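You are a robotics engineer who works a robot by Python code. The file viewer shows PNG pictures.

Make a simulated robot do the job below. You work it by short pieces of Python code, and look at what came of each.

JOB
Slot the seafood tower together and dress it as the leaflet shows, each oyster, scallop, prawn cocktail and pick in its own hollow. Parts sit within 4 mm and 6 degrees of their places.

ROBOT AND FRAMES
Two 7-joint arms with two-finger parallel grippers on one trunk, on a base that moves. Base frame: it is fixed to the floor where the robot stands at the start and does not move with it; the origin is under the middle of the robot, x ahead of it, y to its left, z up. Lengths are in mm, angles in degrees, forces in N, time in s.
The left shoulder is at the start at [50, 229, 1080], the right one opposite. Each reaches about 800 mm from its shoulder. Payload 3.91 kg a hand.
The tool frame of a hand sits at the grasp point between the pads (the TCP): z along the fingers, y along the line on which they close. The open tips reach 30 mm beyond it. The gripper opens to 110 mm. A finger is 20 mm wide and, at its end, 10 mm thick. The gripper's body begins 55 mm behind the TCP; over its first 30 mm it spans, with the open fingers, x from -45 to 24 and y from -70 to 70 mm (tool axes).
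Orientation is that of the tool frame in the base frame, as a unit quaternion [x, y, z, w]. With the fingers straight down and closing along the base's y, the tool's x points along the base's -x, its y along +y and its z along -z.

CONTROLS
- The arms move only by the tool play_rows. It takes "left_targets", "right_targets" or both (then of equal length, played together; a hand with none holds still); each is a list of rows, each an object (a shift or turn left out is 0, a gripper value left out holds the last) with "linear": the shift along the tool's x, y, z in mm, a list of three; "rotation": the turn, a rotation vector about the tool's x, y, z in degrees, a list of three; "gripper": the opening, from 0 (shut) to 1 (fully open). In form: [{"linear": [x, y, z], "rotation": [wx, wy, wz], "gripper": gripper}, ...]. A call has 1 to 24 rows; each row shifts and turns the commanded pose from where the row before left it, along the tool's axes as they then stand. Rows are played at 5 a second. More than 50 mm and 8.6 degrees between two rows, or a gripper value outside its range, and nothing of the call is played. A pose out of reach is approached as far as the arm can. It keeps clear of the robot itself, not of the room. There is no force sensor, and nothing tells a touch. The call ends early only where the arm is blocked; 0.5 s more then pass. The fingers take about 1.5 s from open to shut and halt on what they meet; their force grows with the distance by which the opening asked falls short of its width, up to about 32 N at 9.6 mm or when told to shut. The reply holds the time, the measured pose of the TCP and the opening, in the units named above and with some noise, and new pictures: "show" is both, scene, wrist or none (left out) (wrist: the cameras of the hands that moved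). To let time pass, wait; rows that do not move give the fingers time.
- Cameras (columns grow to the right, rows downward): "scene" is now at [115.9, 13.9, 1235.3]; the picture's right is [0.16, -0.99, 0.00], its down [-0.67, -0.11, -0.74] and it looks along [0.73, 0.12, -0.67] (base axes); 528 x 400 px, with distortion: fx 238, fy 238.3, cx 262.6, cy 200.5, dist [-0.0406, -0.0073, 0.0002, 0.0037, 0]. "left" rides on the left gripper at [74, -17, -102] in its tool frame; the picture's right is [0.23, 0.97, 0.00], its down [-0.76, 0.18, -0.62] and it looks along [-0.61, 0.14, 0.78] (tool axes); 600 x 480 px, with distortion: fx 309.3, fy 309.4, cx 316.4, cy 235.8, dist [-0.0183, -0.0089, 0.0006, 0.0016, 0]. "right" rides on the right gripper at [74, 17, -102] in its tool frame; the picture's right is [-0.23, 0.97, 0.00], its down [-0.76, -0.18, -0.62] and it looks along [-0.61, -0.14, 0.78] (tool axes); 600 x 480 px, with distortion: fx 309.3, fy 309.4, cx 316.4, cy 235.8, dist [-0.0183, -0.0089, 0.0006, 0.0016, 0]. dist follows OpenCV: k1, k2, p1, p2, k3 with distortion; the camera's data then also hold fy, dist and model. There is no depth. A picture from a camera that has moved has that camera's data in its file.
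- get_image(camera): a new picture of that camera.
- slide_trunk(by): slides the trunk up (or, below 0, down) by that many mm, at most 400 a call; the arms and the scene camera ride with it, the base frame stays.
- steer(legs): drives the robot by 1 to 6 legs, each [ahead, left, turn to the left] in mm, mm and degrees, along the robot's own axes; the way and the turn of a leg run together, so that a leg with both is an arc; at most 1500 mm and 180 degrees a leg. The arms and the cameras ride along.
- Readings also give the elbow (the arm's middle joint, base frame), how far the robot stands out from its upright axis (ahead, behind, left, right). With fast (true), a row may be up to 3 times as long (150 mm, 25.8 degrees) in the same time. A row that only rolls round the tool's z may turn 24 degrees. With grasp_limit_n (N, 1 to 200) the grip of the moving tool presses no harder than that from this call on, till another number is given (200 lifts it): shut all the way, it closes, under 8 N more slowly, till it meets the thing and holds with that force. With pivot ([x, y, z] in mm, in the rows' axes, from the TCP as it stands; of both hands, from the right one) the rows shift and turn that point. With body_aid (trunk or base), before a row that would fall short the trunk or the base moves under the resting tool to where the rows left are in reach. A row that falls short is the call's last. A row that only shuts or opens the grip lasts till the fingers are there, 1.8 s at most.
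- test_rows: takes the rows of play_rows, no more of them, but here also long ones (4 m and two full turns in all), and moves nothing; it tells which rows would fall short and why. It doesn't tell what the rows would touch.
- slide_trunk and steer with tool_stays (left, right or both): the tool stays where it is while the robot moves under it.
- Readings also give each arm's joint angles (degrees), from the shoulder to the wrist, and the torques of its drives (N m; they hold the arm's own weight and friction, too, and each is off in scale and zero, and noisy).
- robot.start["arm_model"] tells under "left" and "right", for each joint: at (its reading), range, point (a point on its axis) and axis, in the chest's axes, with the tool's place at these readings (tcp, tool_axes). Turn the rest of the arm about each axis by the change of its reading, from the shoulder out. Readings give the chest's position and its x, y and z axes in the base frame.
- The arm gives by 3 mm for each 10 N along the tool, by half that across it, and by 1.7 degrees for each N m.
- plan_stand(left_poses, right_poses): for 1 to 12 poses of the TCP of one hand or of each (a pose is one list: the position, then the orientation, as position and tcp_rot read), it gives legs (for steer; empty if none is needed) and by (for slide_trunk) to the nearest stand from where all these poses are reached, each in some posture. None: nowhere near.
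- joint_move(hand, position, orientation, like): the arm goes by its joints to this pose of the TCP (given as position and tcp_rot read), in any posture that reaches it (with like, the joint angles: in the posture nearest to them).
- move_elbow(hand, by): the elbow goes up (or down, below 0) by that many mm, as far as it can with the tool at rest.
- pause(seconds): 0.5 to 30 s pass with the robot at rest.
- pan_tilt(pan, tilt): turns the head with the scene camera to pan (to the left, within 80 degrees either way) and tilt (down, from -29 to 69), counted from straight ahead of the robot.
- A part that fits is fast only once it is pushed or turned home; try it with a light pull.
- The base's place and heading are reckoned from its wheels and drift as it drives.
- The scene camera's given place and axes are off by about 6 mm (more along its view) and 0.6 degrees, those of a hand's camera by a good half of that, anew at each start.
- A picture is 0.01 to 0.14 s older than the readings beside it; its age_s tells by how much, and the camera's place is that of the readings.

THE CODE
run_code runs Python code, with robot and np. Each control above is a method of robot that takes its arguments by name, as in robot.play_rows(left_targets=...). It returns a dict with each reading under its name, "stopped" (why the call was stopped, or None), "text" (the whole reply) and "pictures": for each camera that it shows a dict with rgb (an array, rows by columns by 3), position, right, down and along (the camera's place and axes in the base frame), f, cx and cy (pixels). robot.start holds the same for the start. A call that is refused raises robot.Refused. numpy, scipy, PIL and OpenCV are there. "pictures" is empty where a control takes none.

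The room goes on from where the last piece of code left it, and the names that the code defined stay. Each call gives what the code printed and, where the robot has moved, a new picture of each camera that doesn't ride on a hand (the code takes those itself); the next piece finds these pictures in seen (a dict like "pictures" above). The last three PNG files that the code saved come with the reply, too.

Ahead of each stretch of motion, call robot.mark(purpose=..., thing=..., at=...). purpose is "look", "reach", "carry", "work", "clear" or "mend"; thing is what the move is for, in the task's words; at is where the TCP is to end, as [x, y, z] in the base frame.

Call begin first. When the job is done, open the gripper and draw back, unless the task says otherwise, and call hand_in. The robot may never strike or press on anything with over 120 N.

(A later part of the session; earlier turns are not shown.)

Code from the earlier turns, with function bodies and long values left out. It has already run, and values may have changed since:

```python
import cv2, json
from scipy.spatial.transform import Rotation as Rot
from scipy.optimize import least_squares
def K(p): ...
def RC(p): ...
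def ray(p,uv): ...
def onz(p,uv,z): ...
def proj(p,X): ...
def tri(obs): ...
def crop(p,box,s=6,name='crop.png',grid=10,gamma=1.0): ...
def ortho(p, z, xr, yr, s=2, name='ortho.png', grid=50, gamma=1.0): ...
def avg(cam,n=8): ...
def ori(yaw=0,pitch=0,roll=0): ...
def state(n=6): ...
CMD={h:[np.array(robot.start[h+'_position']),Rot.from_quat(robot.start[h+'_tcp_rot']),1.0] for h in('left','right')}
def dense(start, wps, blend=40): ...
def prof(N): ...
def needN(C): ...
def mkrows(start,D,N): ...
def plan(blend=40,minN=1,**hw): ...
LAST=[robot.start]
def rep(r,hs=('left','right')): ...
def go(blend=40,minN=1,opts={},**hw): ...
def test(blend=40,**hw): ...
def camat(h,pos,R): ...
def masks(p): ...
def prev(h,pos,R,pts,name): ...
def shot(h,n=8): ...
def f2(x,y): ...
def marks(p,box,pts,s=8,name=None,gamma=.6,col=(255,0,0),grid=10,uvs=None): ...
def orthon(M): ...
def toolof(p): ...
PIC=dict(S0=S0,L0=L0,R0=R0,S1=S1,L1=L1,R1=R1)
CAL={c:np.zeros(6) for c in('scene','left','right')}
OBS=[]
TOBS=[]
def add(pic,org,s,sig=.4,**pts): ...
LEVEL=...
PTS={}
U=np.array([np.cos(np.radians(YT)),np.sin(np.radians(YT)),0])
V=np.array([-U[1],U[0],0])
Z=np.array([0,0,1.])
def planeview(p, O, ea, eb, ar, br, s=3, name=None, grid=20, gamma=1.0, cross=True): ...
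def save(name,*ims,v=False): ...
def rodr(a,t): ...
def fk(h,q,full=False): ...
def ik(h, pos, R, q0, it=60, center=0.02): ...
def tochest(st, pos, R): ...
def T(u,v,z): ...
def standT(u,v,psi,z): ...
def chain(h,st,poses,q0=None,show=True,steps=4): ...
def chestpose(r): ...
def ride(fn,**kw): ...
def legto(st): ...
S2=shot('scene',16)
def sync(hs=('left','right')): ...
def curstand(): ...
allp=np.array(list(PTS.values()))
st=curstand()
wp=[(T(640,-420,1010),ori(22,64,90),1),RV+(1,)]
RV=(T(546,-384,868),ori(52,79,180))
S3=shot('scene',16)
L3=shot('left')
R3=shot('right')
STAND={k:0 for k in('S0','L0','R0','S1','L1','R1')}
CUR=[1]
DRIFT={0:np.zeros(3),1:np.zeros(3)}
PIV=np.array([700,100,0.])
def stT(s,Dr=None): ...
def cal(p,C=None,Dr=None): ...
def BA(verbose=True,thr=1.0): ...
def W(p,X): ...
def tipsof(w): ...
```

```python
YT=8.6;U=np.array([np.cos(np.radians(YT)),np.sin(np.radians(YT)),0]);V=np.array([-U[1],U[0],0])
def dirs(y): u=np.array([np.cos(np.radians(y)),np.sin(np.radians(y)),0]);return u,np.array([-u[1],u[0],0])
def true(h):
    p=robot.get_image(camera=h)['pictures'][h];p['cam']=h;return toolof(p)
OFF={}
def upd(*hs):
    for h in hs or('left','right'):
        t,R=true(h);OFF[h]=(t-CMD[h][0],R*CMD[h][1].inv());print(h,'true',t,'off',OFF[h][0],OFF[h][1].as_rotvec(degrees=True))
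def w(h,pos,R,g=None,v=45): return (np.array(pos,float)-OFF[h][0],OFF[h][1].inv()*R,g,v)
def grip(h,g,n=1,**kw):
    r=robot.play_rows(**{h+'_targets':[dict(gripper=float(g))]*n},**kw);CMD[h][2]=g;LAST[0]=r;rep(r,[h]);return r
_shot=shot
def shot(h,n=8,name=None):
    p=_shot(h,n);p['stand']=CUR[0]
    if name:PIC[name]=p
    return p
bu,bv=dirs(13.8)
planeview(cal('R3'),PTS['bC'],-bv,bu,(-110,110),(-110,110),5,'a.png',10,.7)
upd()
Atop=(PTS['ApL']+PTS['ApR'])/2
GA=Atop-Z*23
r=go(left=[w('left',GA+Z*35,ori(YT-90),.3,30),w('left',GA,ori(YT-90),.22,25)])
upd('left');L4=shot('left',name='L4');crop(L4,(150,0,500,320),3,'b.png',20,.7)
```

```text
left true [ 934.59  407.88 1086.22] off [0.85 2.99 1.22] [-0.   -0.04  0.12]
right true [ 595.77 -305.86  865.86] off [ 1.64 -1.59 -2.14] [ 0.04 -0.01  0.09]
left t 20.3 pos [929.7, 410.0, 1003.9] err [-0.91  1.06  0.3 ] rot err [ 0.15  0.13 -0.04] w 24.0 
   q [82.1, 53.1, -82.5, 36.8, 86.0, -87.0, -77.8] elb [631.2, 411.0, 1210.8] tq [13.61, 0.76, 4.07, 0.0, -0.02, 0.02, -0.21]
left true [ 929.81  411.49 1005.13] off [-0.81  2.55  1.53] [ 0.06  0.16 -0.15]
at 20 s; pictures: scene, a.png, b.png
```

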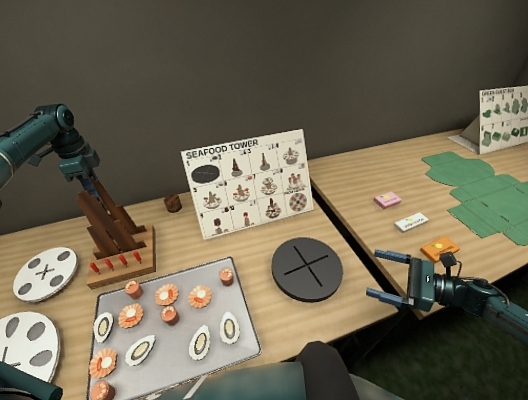

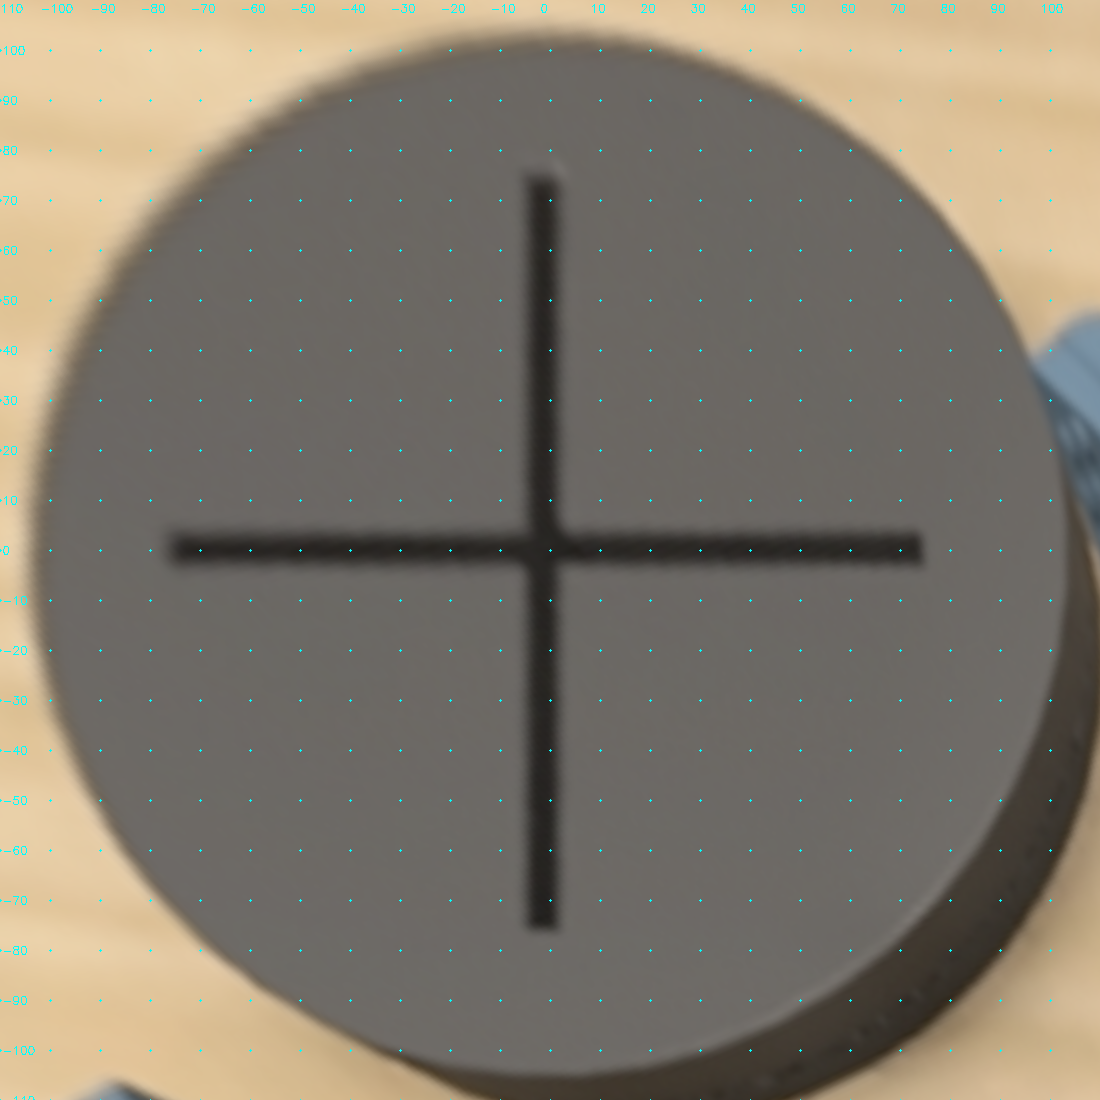

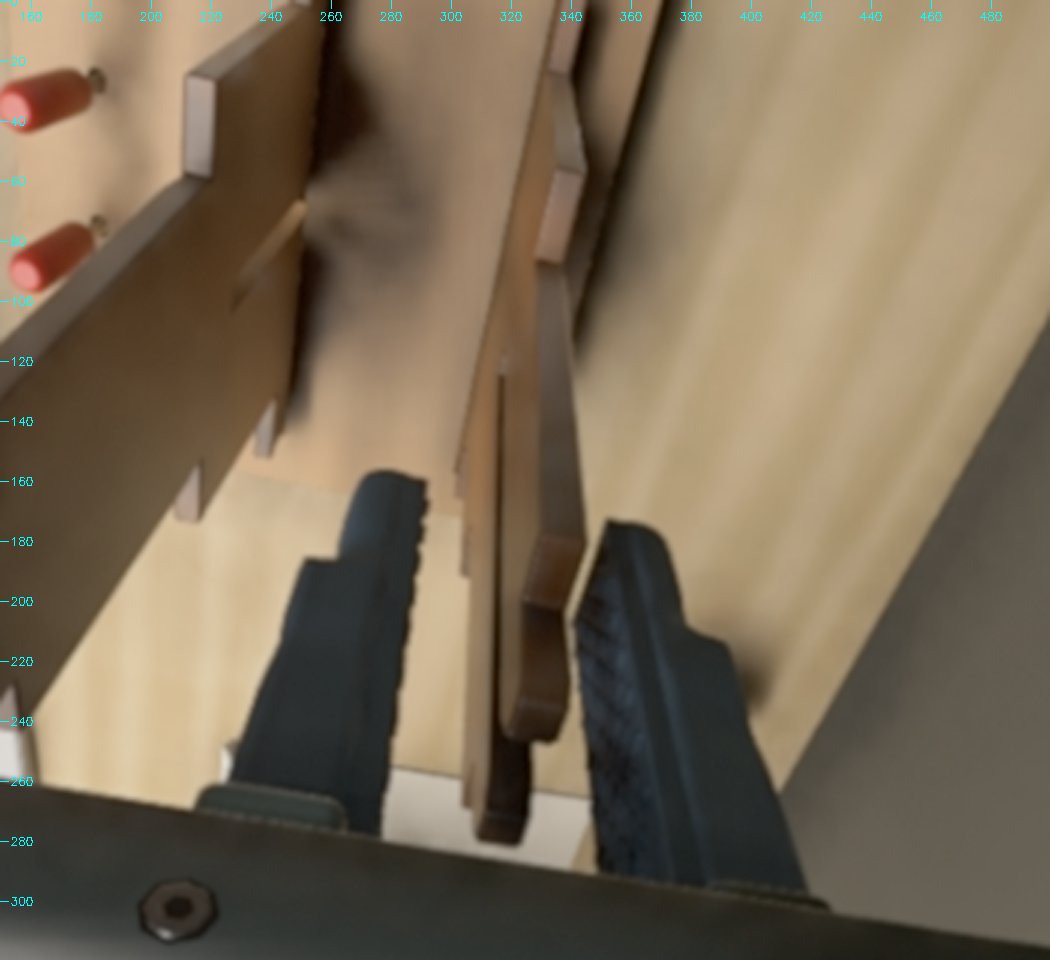

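```python
r=grip('left',0)
L5=shot('left',name='L5');tA,RA=toolof(L5);print(tA)
assert 1.5<r['left_gripper_width']<9
bC=PTS['bC']+bv*0.7
robot.mark(purpose='carry',thing='panel with the top slot',at=[float(a) for a in bC+Z*232])
wp=[w('left',tA+Z*50,ori(YT-90),0,22),w('left',T(976,128,1112),ori(YT-90),0),w('left',T(860,126,1115),ori(YT-89),0),w('left',bC+Z*330,ori(13.8-90),0),w('left',bC+Z*265,ori(13.8-90),0,30)]
t=test(left=wp)
if 'every row' in t['text']:
    r=go(left=wp)
    upd();L6=shot('left',name='L6');R6=shot('right',name='R6');S6=shot('scene',name='S6')
    save('a.png',crop(L5,(250,0,400,300),4,None,20,.7),crop(L6,(250,0,400,300),4,None,20,.7))
    crop(R6,(230,0,460,240),5,'b.png',20,.7)
```

```text
left t 21.0 pos [930.0, 410.0, 1003.9] err [-0.61  1.06  0.3 ] rot err [ 0.24  0.06 -0.04] w 5.9 
   q [82.0, 53.2, -82.5, 37.0, 86.0, -86.8, -77.7] elb [631.2, 411.0, 1210.8] tq [13.55, 1.25, 3.86, 0.57, 0.03, -0.16, -0.13]
[ 930.68  410.48 1004.75]
21 every row is in reach
left t 25.9 pos [713.5, -162.5, 1033.6] err [-1.28  0.81 -2.31] rot err [0.24 0.02 0.27] w 5.9 
   q [86.3, -0.3, -84.7, 59.7, 84.0, -92.8, 4.3] elb [644.2, 129.3, 1211.9] tq [17.47, -0.86, 6.28, 0.75, 0.01, -0.13, -0.11]
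left true [ 716.42 -160.59 1034.68] off [ 1.64  2.73 -1.23] [ 0.02 -0.05  0.24]
right true [ 596.   -307.62  867.46] off [ 1.87 -3.34 -0.54] [-0.09  0.03  0.02]
at 26 s; pictures: scene, a.png, b.png
```

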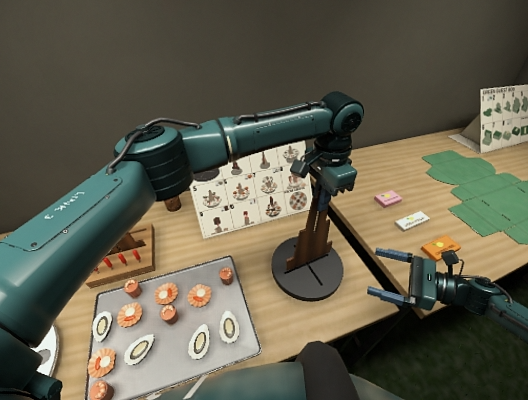

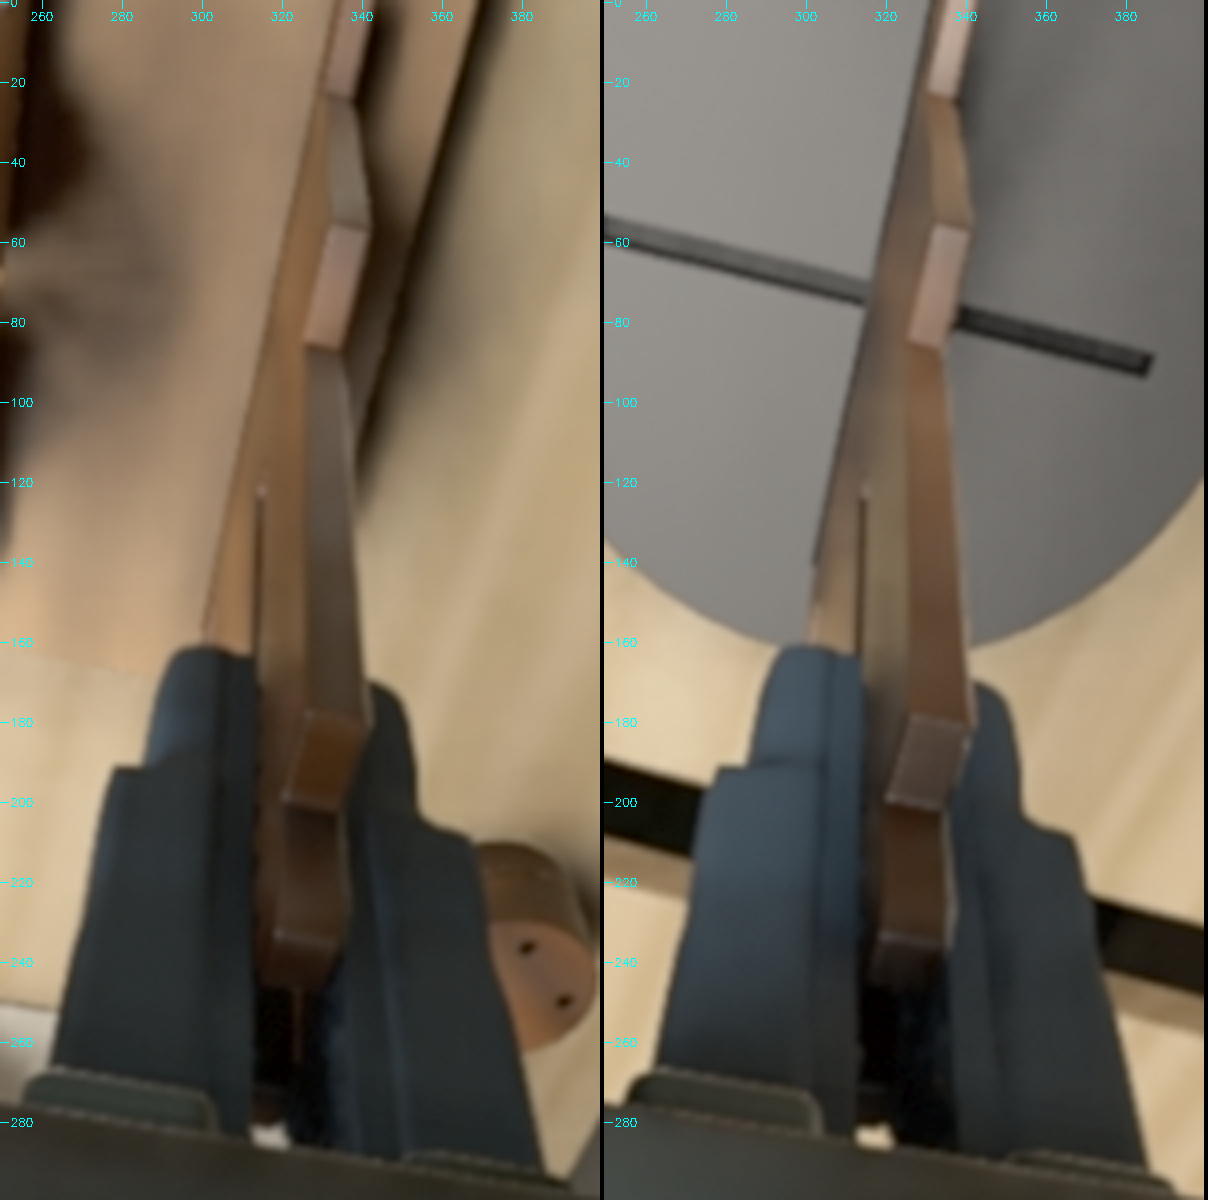

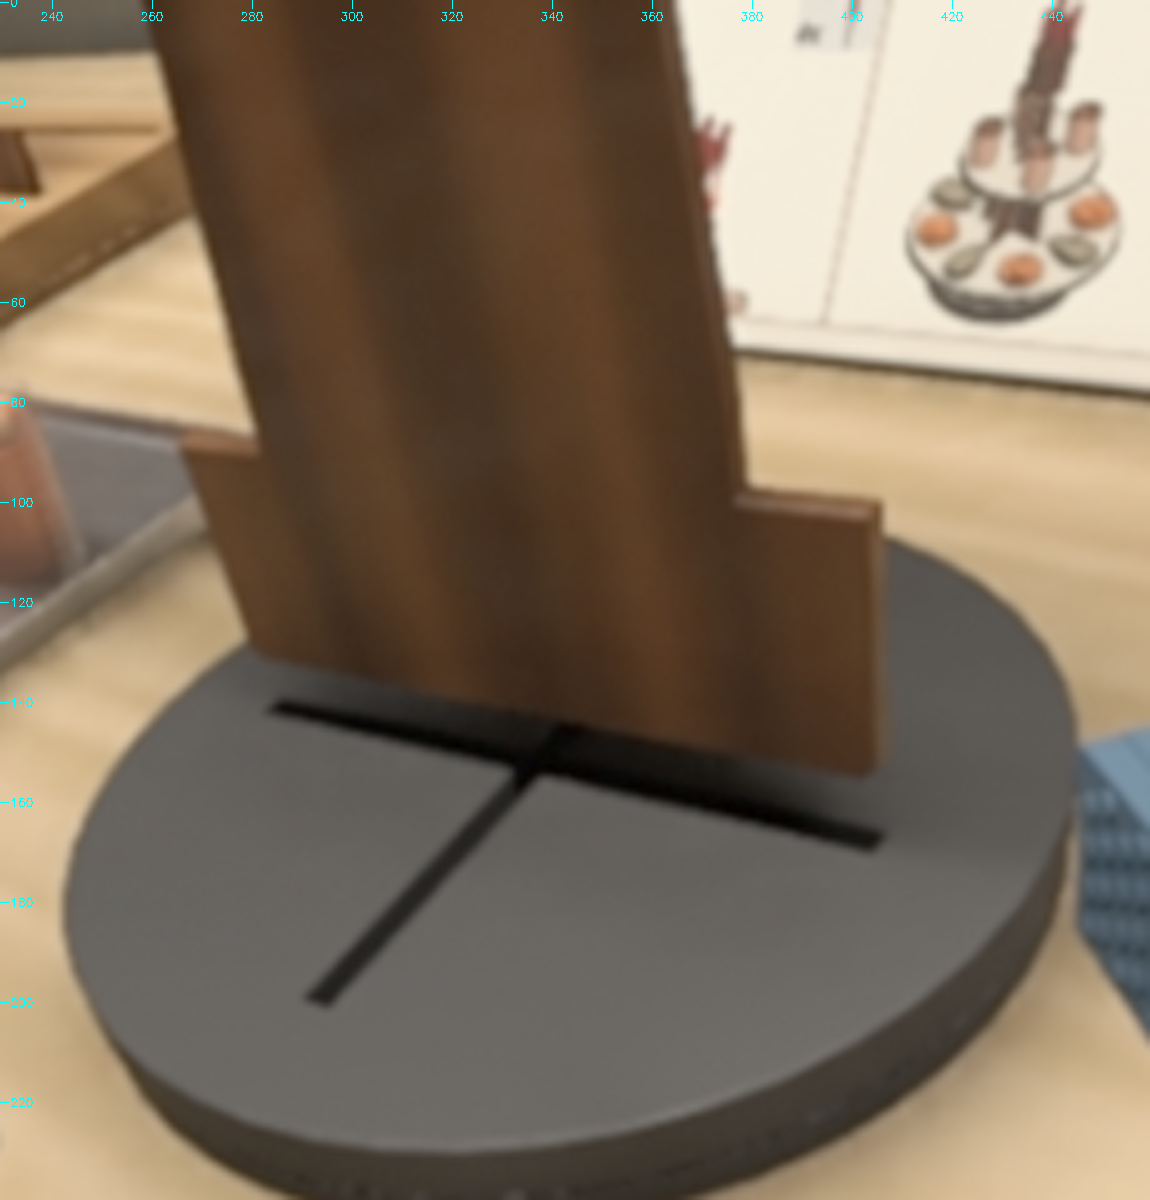

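```python
for n in('L1','L3','L4','L5','L6','R1','R3','R6'):
    p=PIC[n];t,R=toolof(p);print(n,'read',p['tcp'],'cam-read',t-p['tcp'],'cmd-read',p['cmd'][0]-p['tcp'],'rot',(R*p['rot'].inv()).as_rotvec(degrees=True),(p['cmd'][1]*p['rot'].inv()).as_rotvec(degrees=True))
a=cv2.cvtColor(R3['rgb'],cv2.COLOR_RGB2GRAY).astype(np.float32);b=cv2.cvtColor(R6['rgb'],cv2.COLOR_RGB2GRAY).astype(np.float32)
def shift(a,b,box):
    x0,y0,x1,y1=box;Wm=np.eye(2,3,dtype=np.float32)
    cc,Wm=cv2.findTransformECC(a[y0:y1,x0:x1],b[y0:y1,x0:x1],Wm,cv2.MOTION_TRANSLATION,(3,100,1e-6),None,1);return Wm[:,2],cc
print(shift(a,b,(90,110,200,210)),shift(a,b,(470,0,590,95)))
a=cv2.cvtColor(S2['rgb'],cv2.COLOR_RGB2GRAY).astype(np.float32);b=cv2.cvtColor(S6['rgb'],cv2.COLOR_RGB2GRAY).astype(np.float32)
print(shift(a,b,(130,280,270,350)),S2['position'],S3['position'],S6['position'])
```

```text
L1 read [ 629.2  410.1 1078.6] cam-read [1.33 1.66 0.3 ] cmd-read [ 0.8 -0.1  1.4] rot [ 0.13 -0.15  0.26] [ 0.15 -0.36  0.23]
L3 read [ 933.3  407.5 1085. ] cam-read [1.29 0.38 1.22] cmd-read [ 0.44 -2.61  0.  ] rot [-0.08 -0.13  0.1 ] [-0.08 -0.09 -0.03]
L4 read [ 929.7  410.  1003.9] cam-read [0.11 1.49 1.23] cmd-read [ 0.91 -1.06 -0.3 ] rot [-0.09  0.03 -0.11] [-0.15 -0.13  0.04]
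L5 read [ 930.   410.  1003.9] cam-read [0.68 0.48 0.85] cmd-read [ 0.61 -1.06 -0.3 ] rot [-0.07 -0.21 -0.1 ] [-0.24 -0.06  0.04]
L6 read [ 713.5 -162.5 1033.6] cam-read [2.92 1.91 1.08] cmd-read [ 1.28 -0.81  2.31] rot [-0.22 -0.07 -0.03] [-0.24 -0.02 -0.27]
R1 read [ 685.1 -164.9  972.9] cam-read [ 0.16 -1.94 -0.3 ] cmd-read [-0.1 -0.1  2.1] rot [ 0.01  0.03 -0.02] [ 0.08  0.02 -0.13]
R3 read [ 595.3 -305.6  867.3] cam-read [ 0.47 -0.26 -1.44] cmd-read [-1.17  1.33  0.7 ] rot [-0.1  -0.01  0.02] [-0.14  0.01 -0.07]
R6 read [ 595.6 -305.8  867.6] cam-read [ 0.4  -1.82 -0.14] cmd-read [-1.47  1.53  0.4 ] rot [-0.08  0.1  -0.06] [ 0.01  0.08 -0.08]
(array([-0.38, -0.42], dtype=float32), 0.9846342829502414) (array([-1.07,  0.62], dtype=float32), 0.9955966640519298)
(array([-0.11, -0.24], dtype=float32), 0.9440812161799036) [ 347.1   32.8 1387. ] [ 347.    32.8 1386.9] [ 347.1   32.8 1385.8]
at 26 s; pictures: none, as the robot has not moved
```

```python
L6=shot('left',24,'L6');R6=shot('right',24,'R6')
ZB=772.3
save('a.png',planeview(cal('L6'),[bC[0],bC[1],ZB],bu,bv,(-20,20),(-90,90),6,None,10,.7),planeview(cal('L6'),[bC[0],bC[1],ZB],bu,bv,(-90,90),(-20,20),6,None,10,.7))
save('b.png',crop(R6,(260,80,310,150),12,None,10,.7),crop(R6,(370,90,420,180),12,None,10,.7))
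```

```text
at 26 s; pictures: a.png, b.png
```

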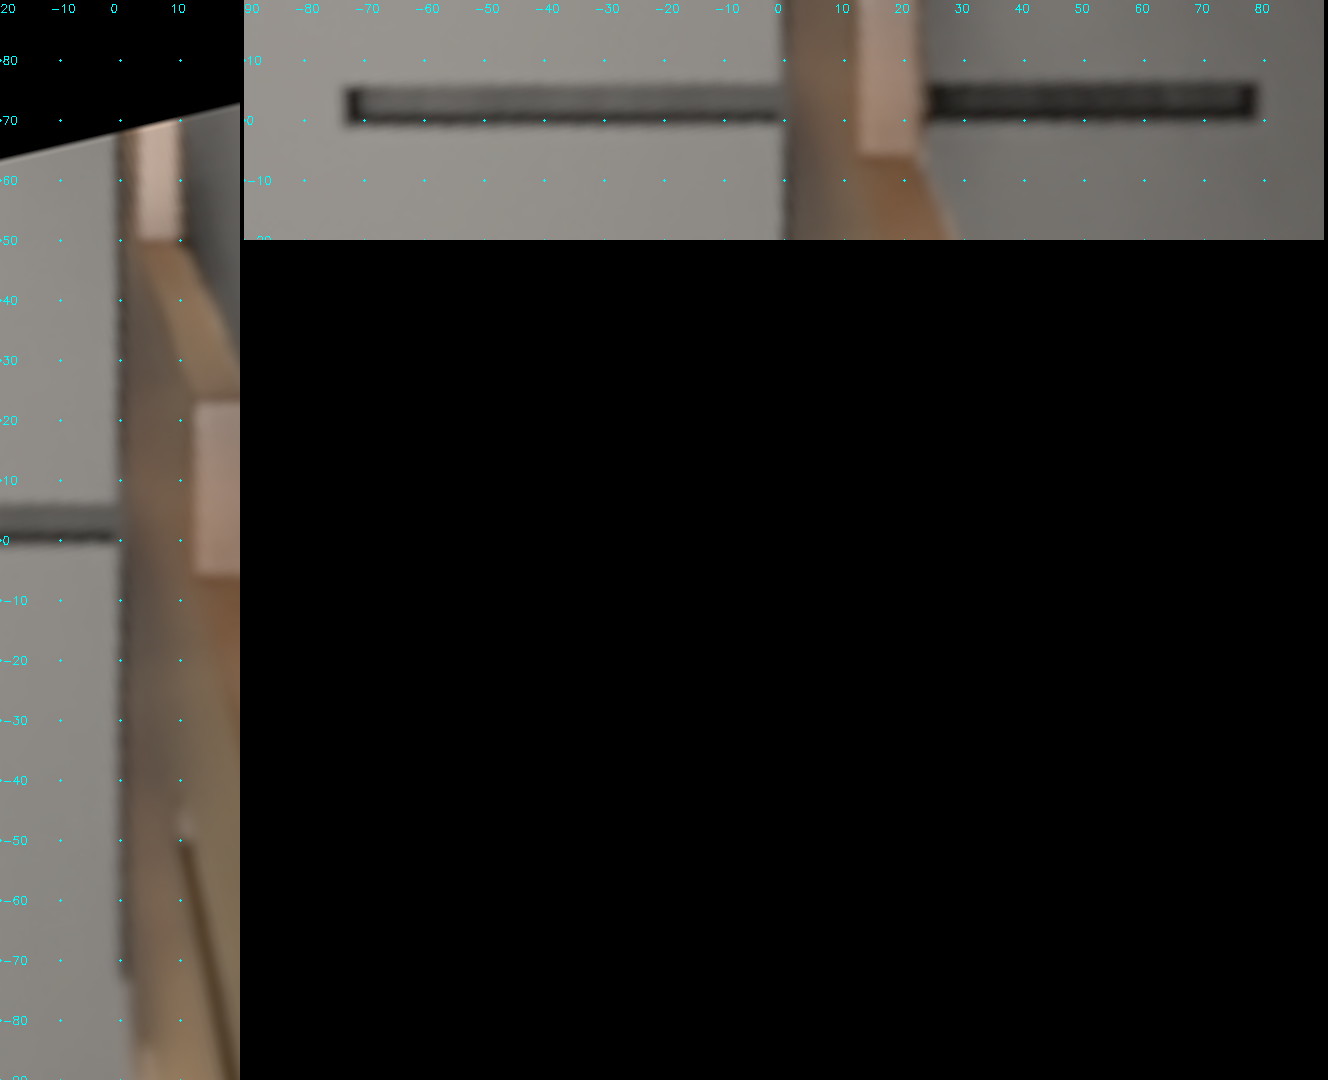

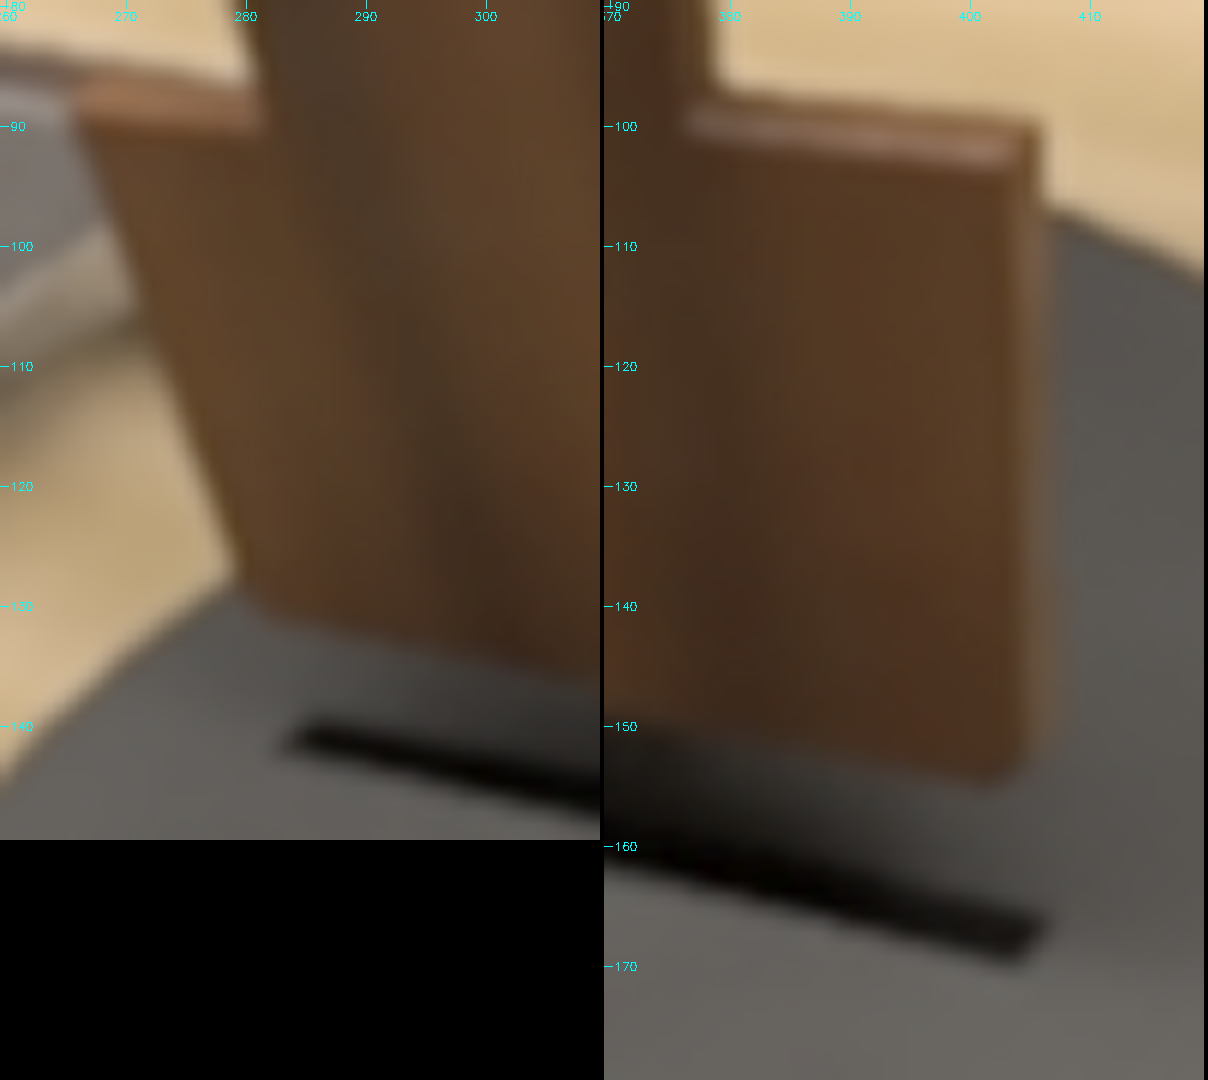

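```python
c=cal('R6')
def px(org,s,x,y,off=0): return (org[0]+(x-off)/s-.5,org[1]+y/s-.5)
def onplane(p,uv,O,n):
    d=ray(p,uv)[0];o=p['position'];return o+d*((np.array(O)-o)@n)/(d@n)
def B(X): return np.array([(X-bC)@bu,(X-bC)@bv,X[2]])
sl=onz(c,px((260,80),12,275,753),ZB);sr=onz(c,px((370,90),12,1022,968,604),ZB);sb=onz(c,px((370,90),12,1053,918,604),ZB);print(B(sl),B(sr),B(sb))
O=(sl+sr)/2+bu*1.4
for q in[px((260,80),12,78,130),px((260,80),12,234,565),px((260,80),12,290,623),px((370,90),12,1015,170,604),px((370,90),12,1022,760,604),px((370,90),12,980,790,604),px((260,80),12,262,133),px((370,90),12,690,134,604)]:
    print(B(onplane(c,q,O,bu)))
```

```text
[ -1.98  75.11 772.3 ] [ -1.78 -76.02 772.3 ] [  4.38 -75.64 772.3 ]
[ -0.48  73.92 833.83]
[ -0.48  73.39 792.18]
[ -0.48  68.46 786.86]
[ -0.48 -75.9  835.85]
[ -0.48 -75.67 790.39]
[ -0.48 -72.31 786.95]
[ -0.48  51.9  835.34]
[ -0.48 -52.7  835.77]
at 26 s; pictures: none, as the robot has not moved
```

```python
def rel(h,d,dR=None,g=None,v=15,piv=None):
    p=CMD[h][0]+np.array(d,float);R=CMD[h][1]
    if dR is not None:
        D=Rot.from_rotvec(dR,degrees=True);R=D*R
        if piv is not None: p=p+(D.apply(-np.array(piv))+np.array(piv))
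    return (p,R,g,v)
r=go(left=[rel('left',-bu*.95+bv*.6-Z*12.5,v=10)])
L7=shot('left',16,'L7');R7=shot('right',16,'R7')
save('a.png',planeview(cal('L7'),[bC[0],bC[1],ZB],bu,bv,(-20,20),(-90,75),6,None,10,.7),planeview(cal('L7'),[bC[0],bC[1],ZB],bu,bv,(-90,90),(-20,20),6,None,10,.7))
save('b.png',crop(R7,(260,90,310,150),12,None,10,.7),crop(R7,(370,110,420,180),12,None,10,.7))
```

```text
left t 26.6 pos [713.7, -163.0, 1022.3] err [-0.01 -0.04 -1.11] rot err [0.24 0.02 0.27] w 5.9 
   q [85.7, -0.2, -86.4, 59.9, 84.3, -91.0, 4.4] elb [644.8, 131.9, 1209.8] tq [17.46, -0.59, 5.96, 0.67, -0.07, -0.04, -0.09]
at 27 s; pictures: scene, a.png, b.png
```

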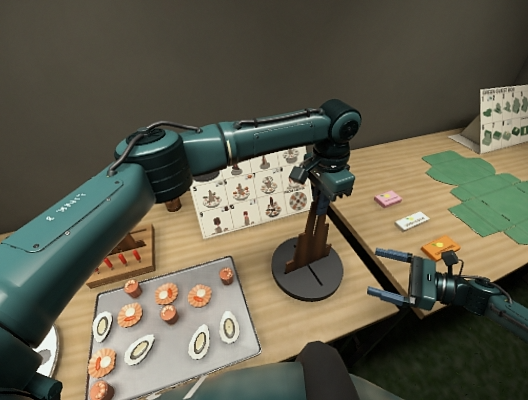

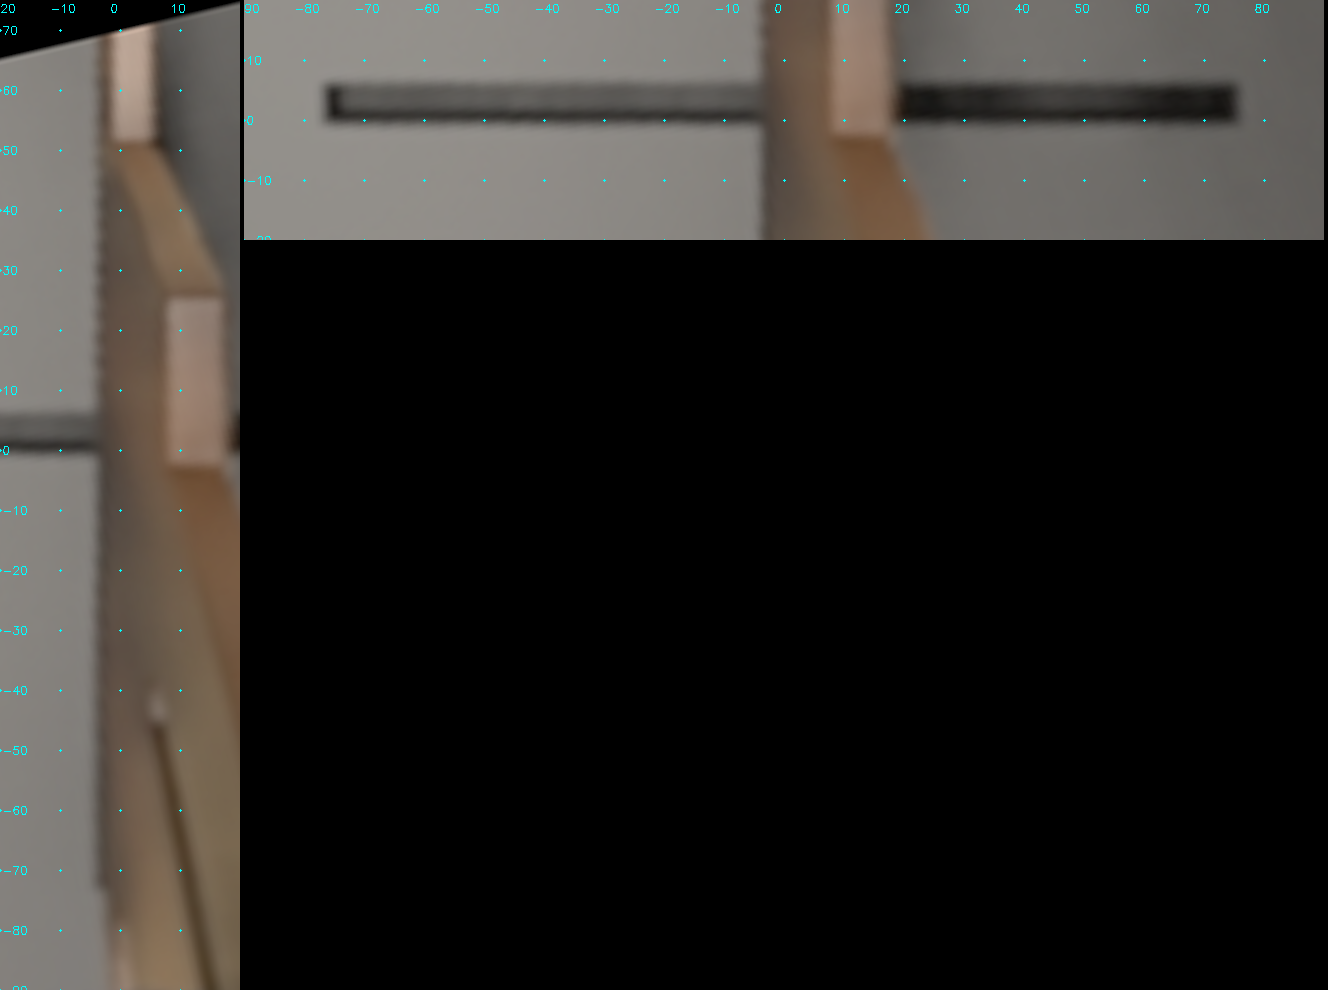

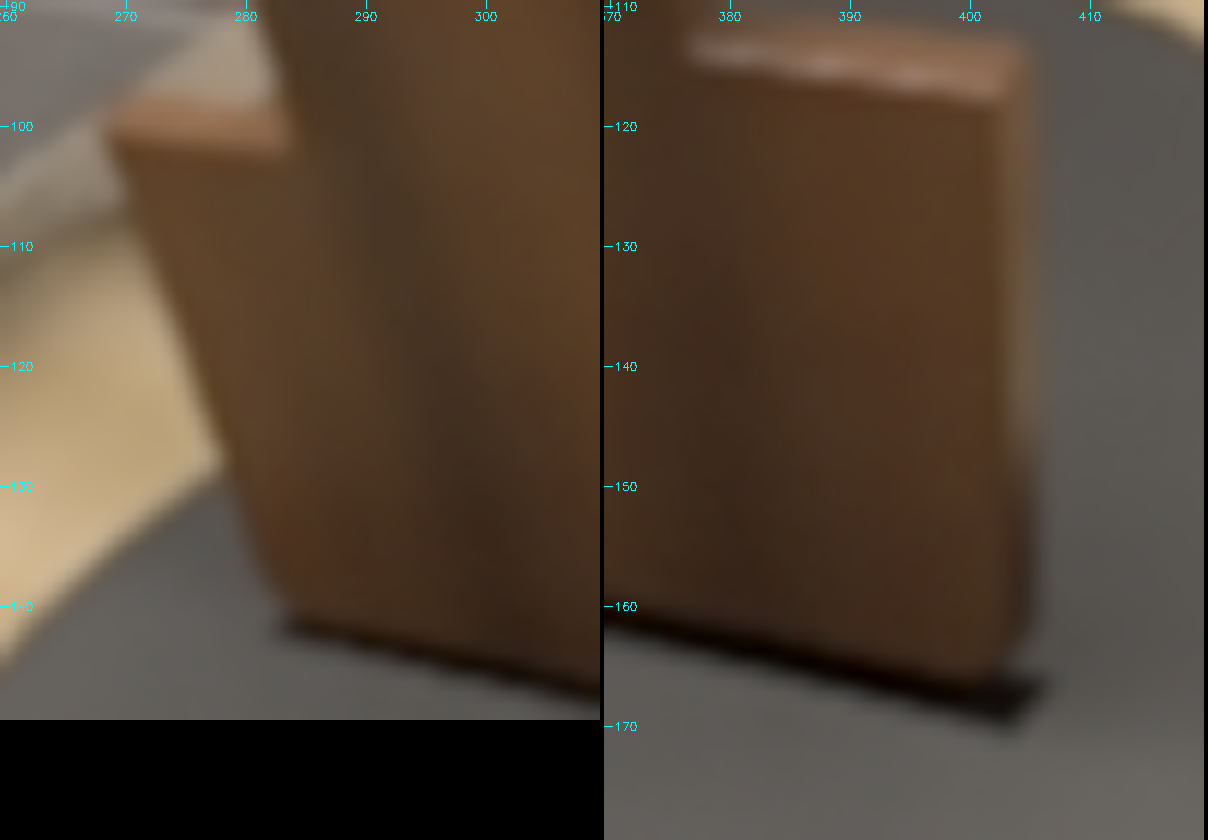

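```python
r=go(left=[rel('left',-bu*.4-bv*.2-Z*8,v=6)])
R8=shot('right',8,'R8');L8=shot('left',8,'L8')
save('b.png',crop(R8,(260,90,310,150),10,None,10,.7),crop(R8,(370,110,420,180),10,None,10,.7))
```

```text
left t 27.4 pos [713.6, -162.3, 1012.9] err [ 0.23  0.95 -2.51] rot err [ 0.42 -0.12  0.18] w 5.9 
   q [84.8, -0.5, -86.8, 59.6, 83.6, -90.4, 4.3] elb [642.0, 127.0, 1205.9] tq [17.48, -1.62, 5.9, 0.49, 0.13, 0.03, -0.13]
at 27 s; pictures: scene, b.png
```

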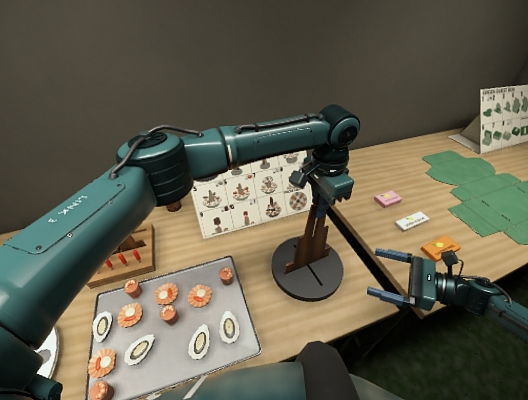

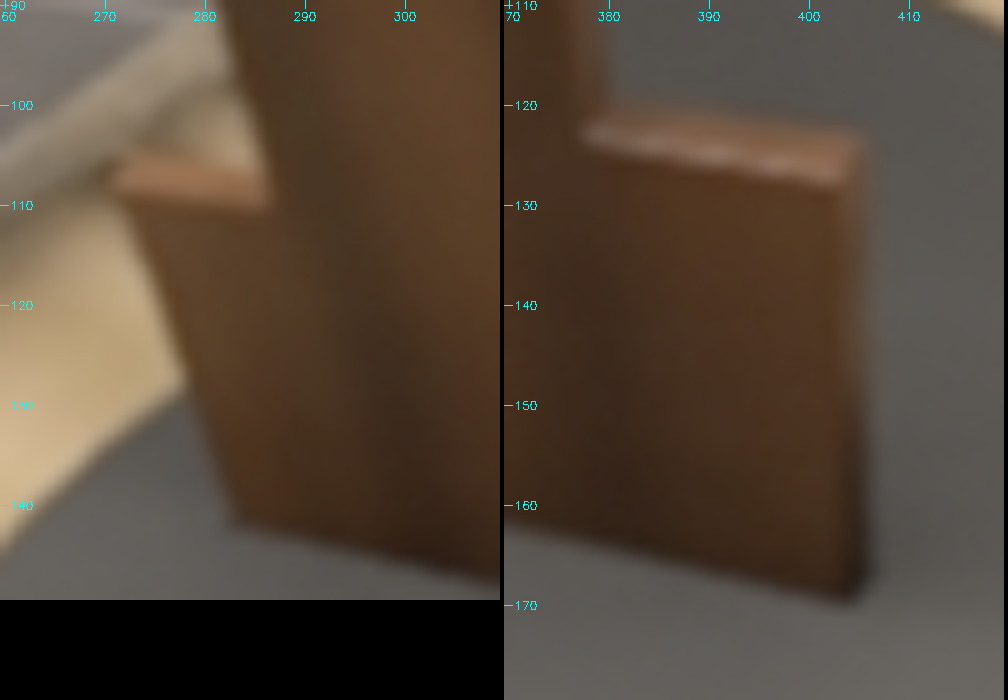

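```python
def footz(p,du=0.3):
    return None
r=go(left=[rel('left',-Z*10,v=6)])
R9=shot('right',8,'R9')
save('b.png',crop(R9,(260,90,310,150),10,None,10,.7),crop(R9,(370,110,420,180),10,None,10,.7))
print(B(onplane(cal('R8'),px((370,110),10,835,187,504),(sl+sr)/2+bu*.3,bu)))
```

```text
left t 28.1 pos [714.3, -162.0, 1006.3] err [0.93 1.25 0.89] rot err [ 0.42 -0.12  0.18] w 5.9 
   q [84.0, -0.5, -87.1, 59.4, 83.1, -89.7, 4.3] elb [641.8, 128.6, 1201.0] tq [15.33, -0.71, 4.55, 0.67, 0.08, 0.09, -0.09]
[ -1.58 -74.9  815.18]
at 28 s; pictures: scene, b.png
```

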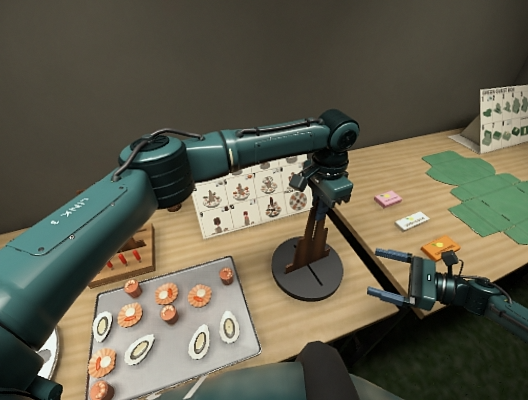

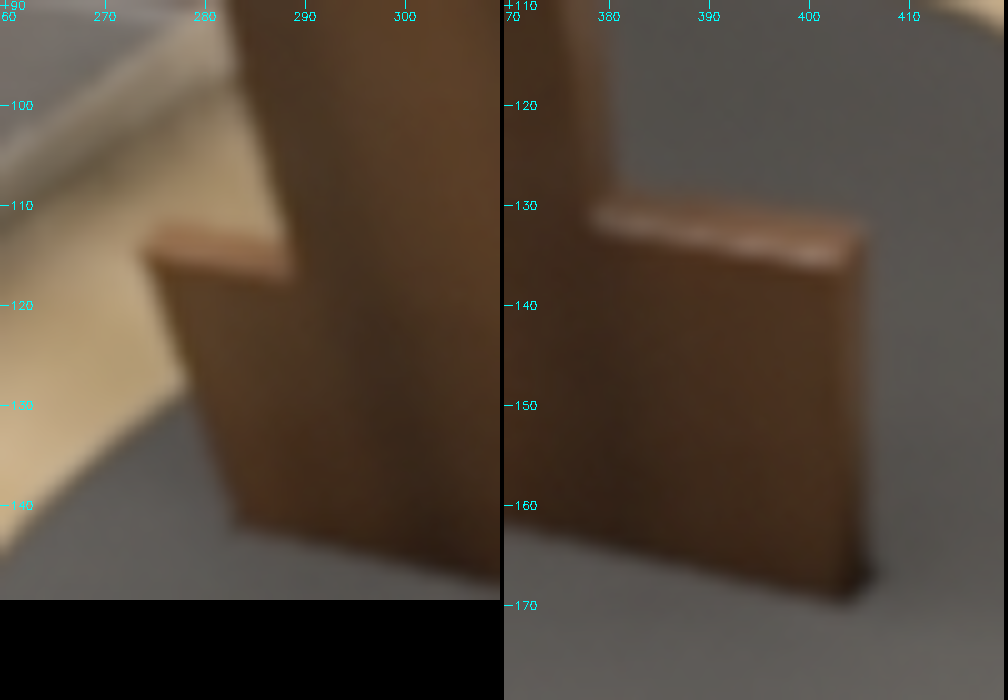

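```python
st=curstand();print(st)
Btop=(PTS['BtL']+PTS['BtR'])/2
for tl,off in((10,21.5),(15,24),(20,26.3)):
  for zc in(1231,1281):
    print(tl,zc)
    s_=st[:3]+(zc,)
    _=chain('left',s_,[('preB',Btop+V*off+Z*50,ori(YT-90,tl)),('B',Btop+V*off-Z*33,ori(YT-90,tl)),('Bup',bC-bu*off+Z*(1280-772),ori(13.8,tl)),('Bdown',bC-bu*off+Z*(996-772),ori(13.8,tl))])
```

```text
(232.9, 60.1, -20.1, 1231.7)
10 1231
preB       err   0.0 margin   22 q [ 89.  72. -82.  63.  96. -93. -70.] elbow(chest) [163. 518.   1.]
B          err   0.0 margin   32 q [ 74.  72. -77.  62.  96. -83. -72.] elbow(chest) [162. 517. -27.]
Bup        err   0.0 margin   10 q [ 120.   -9.  -93.   46.  107. -105.   89.] elbow(chest) [313. 160. 151.]
Bdown      err   0.0 margin   21 q [ 89.  -2. -97.  68.  82. -85. 104.] elbow(chest) [359. 199. -10.]
10 1281
preB       err   0.0 margin   28 q [ 80.  72. -79.  63.  96. -87. -71.] elbow(chest) [161. 519. -15.]
B          err   0.0 margin   37 q [ 65.  70. -72.  60.  95. -78. -74.] elbow(chest) [167. 513. -48.]
Bup        err   0.0 margin   15 q [ 115.   -6.  -94.   55.  104. -100.   94.] elbow(chest) [328. 179. 130.]
Bdown      err   0.0 margin   20 q [ 81.  -3. -96.  65.  75. -83. 104.] elbow(chest) [355. 195. -49.]
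15 1231
preB       err   0.0 margin   23 q [ 86.  73. -78.  61. 100. -92. -73.] elbow(chest) [158. 520.  -3.]
B          err   0.0 margin   33 q [ 71.  73. -73.  60. 100. -82. -76.] elbow(chest) [157. 519. -31.]
Bup        err   0.0 margin   11 q [ 121.   -9.  -94.   50.  105. -104.   91.] elbow(chest) [310. 162. 157.]
Bdown      err   0.0 margin   20 q [ 89.  -3. -99.  70.  78. -86. 108.] elbow(chest) [359. 194.  -8.]
15 1281
preB       err   0.0 margin   29 q [ 78.  73. -76.  61. 100. -86. -74.] elbow(chest) [156. 520. -18.]
B          err   0.0 margin   38 q [ 62.  70. -68.  57. 100. -77. -78.] elbow(chest) [162. 514. -52.]
Bup        err   0.0 margin   15 q [ 116.   -6.  -95.   58.  101. -100.   97.] elbow(chest) [325. 178. 135.]
Bdown      err   0.0 margin   20 q [ 82.  -3. -98.  67.  70. -84. 107.] elbow(chest) [355. 191. -48.]
20 1231
preB       err   0.0 margin   23 q [ 84.  74. -75.  59. 103. -92. -75.] elbow(chest) [154. 522.  -6.]
B          err   0.0 margin   33 q [ 67.  73. -69.  58. 104. -82. -79.] elbow(chest) [153. 520. -35.]
Bup        err   0.0 margin   12 q [ 123.   -9.  -95.   53.  102. -103.   93.] elbow(chest) [307. 162. 161.]
Bdown      err   0.0 margin   19 q [  89.   -4. -100.   72.   74.  -87.  111.] elbow(chest) [358. 188.  -6.]
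20 1281
preB       err   0.0 margin   30 q [ 75.  74. -73.  59. 105. -85. -78.] elbow(chest) [152. 522. -22.]
B          err   0.0 margin   38 q [ 58.  70. -64.  55. 104. -77. -82.] elbow(chest) [159. 514. -57.]
Bup        err   0.0 margin   16 q [117.  -6. -96.  61.  98. -99.  99.] elbow(chest) [323. 176. 139.]
Bdown      err   0.0 margin   19 q [ 81.  -4. -99.  69.  66. -86. 111.] elbow(chest) [354. 185. -49.]
at 28 s; pictures: none, as the robot has not moved
```

```python
robot.mark(purpose='clear',thing='panel with the top slot',at=[714,-162,1085])
r=go(left=[rel('left',Z*1.5,g=.18,v=6)],minN=3)
OFF['left']=(np.array([0,2.,1.2]),Rot.identity())
TL,OB_=12,22.5
GB=Btop+V*OB_-Z*33-U*0.7
RB=ori(YT-90,TL);zB=RB.apply([0,0,1])
robot.mark(purpose='reach',thing='panel with the bottom slot',at=[float(a) for a in GB])
wp=[rel('left',Z*85,g=.3,v=35),w('left',GB-zB*100,RB,.3),w('left',GB,RB,.24,28)]
r=go(blend=30,left=wp)
upd('left');L10=shot('left',name='L10');R10=shot('right',name='R10');S10=shot('scene',name='S10')
save('a.png',crop(L10,(200,0,450,300),3,None,20,.7),crop(R10,(200,0,450,300),3,None,20,.7))
print(GB)
```

```text
left t 29.2 pos [713.5, -162.6, 1006.2] err [ 0.13  0.65 -0.71] rot err [-0.08 -0.02  0.18] w 19.9 
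   q [83.9, -0.5, -86.9, 59.2, 83.1, -89.4, 4.0] elb [638.7, 129.3, 1201.2] tq [16.2, -0.85, 5.57, 0.57, 0.01, -0.07, -0.16]
left t 33.8 pos [862.3, 424.0, 992.8] err [-2.74  0.98 -1.03] rot err [0.1  0.27 0.1 ] w 26.4 
   q [74.4, 73.2, -78.5, 63.1, 99.0, -81.5, -72.8] elb [559.6, 493.1, 1207.3] tq [9.83, 2.43, 6.02, -0.05, 0.23, 0.01, -0.16]
left true [862.94 423.04 993.99] off [-2.1   0.02  0.15] [-0.07  0.21  0.01]
[865.04 425.02 995.03]
at 34 s; pictures: scene, a.png
```

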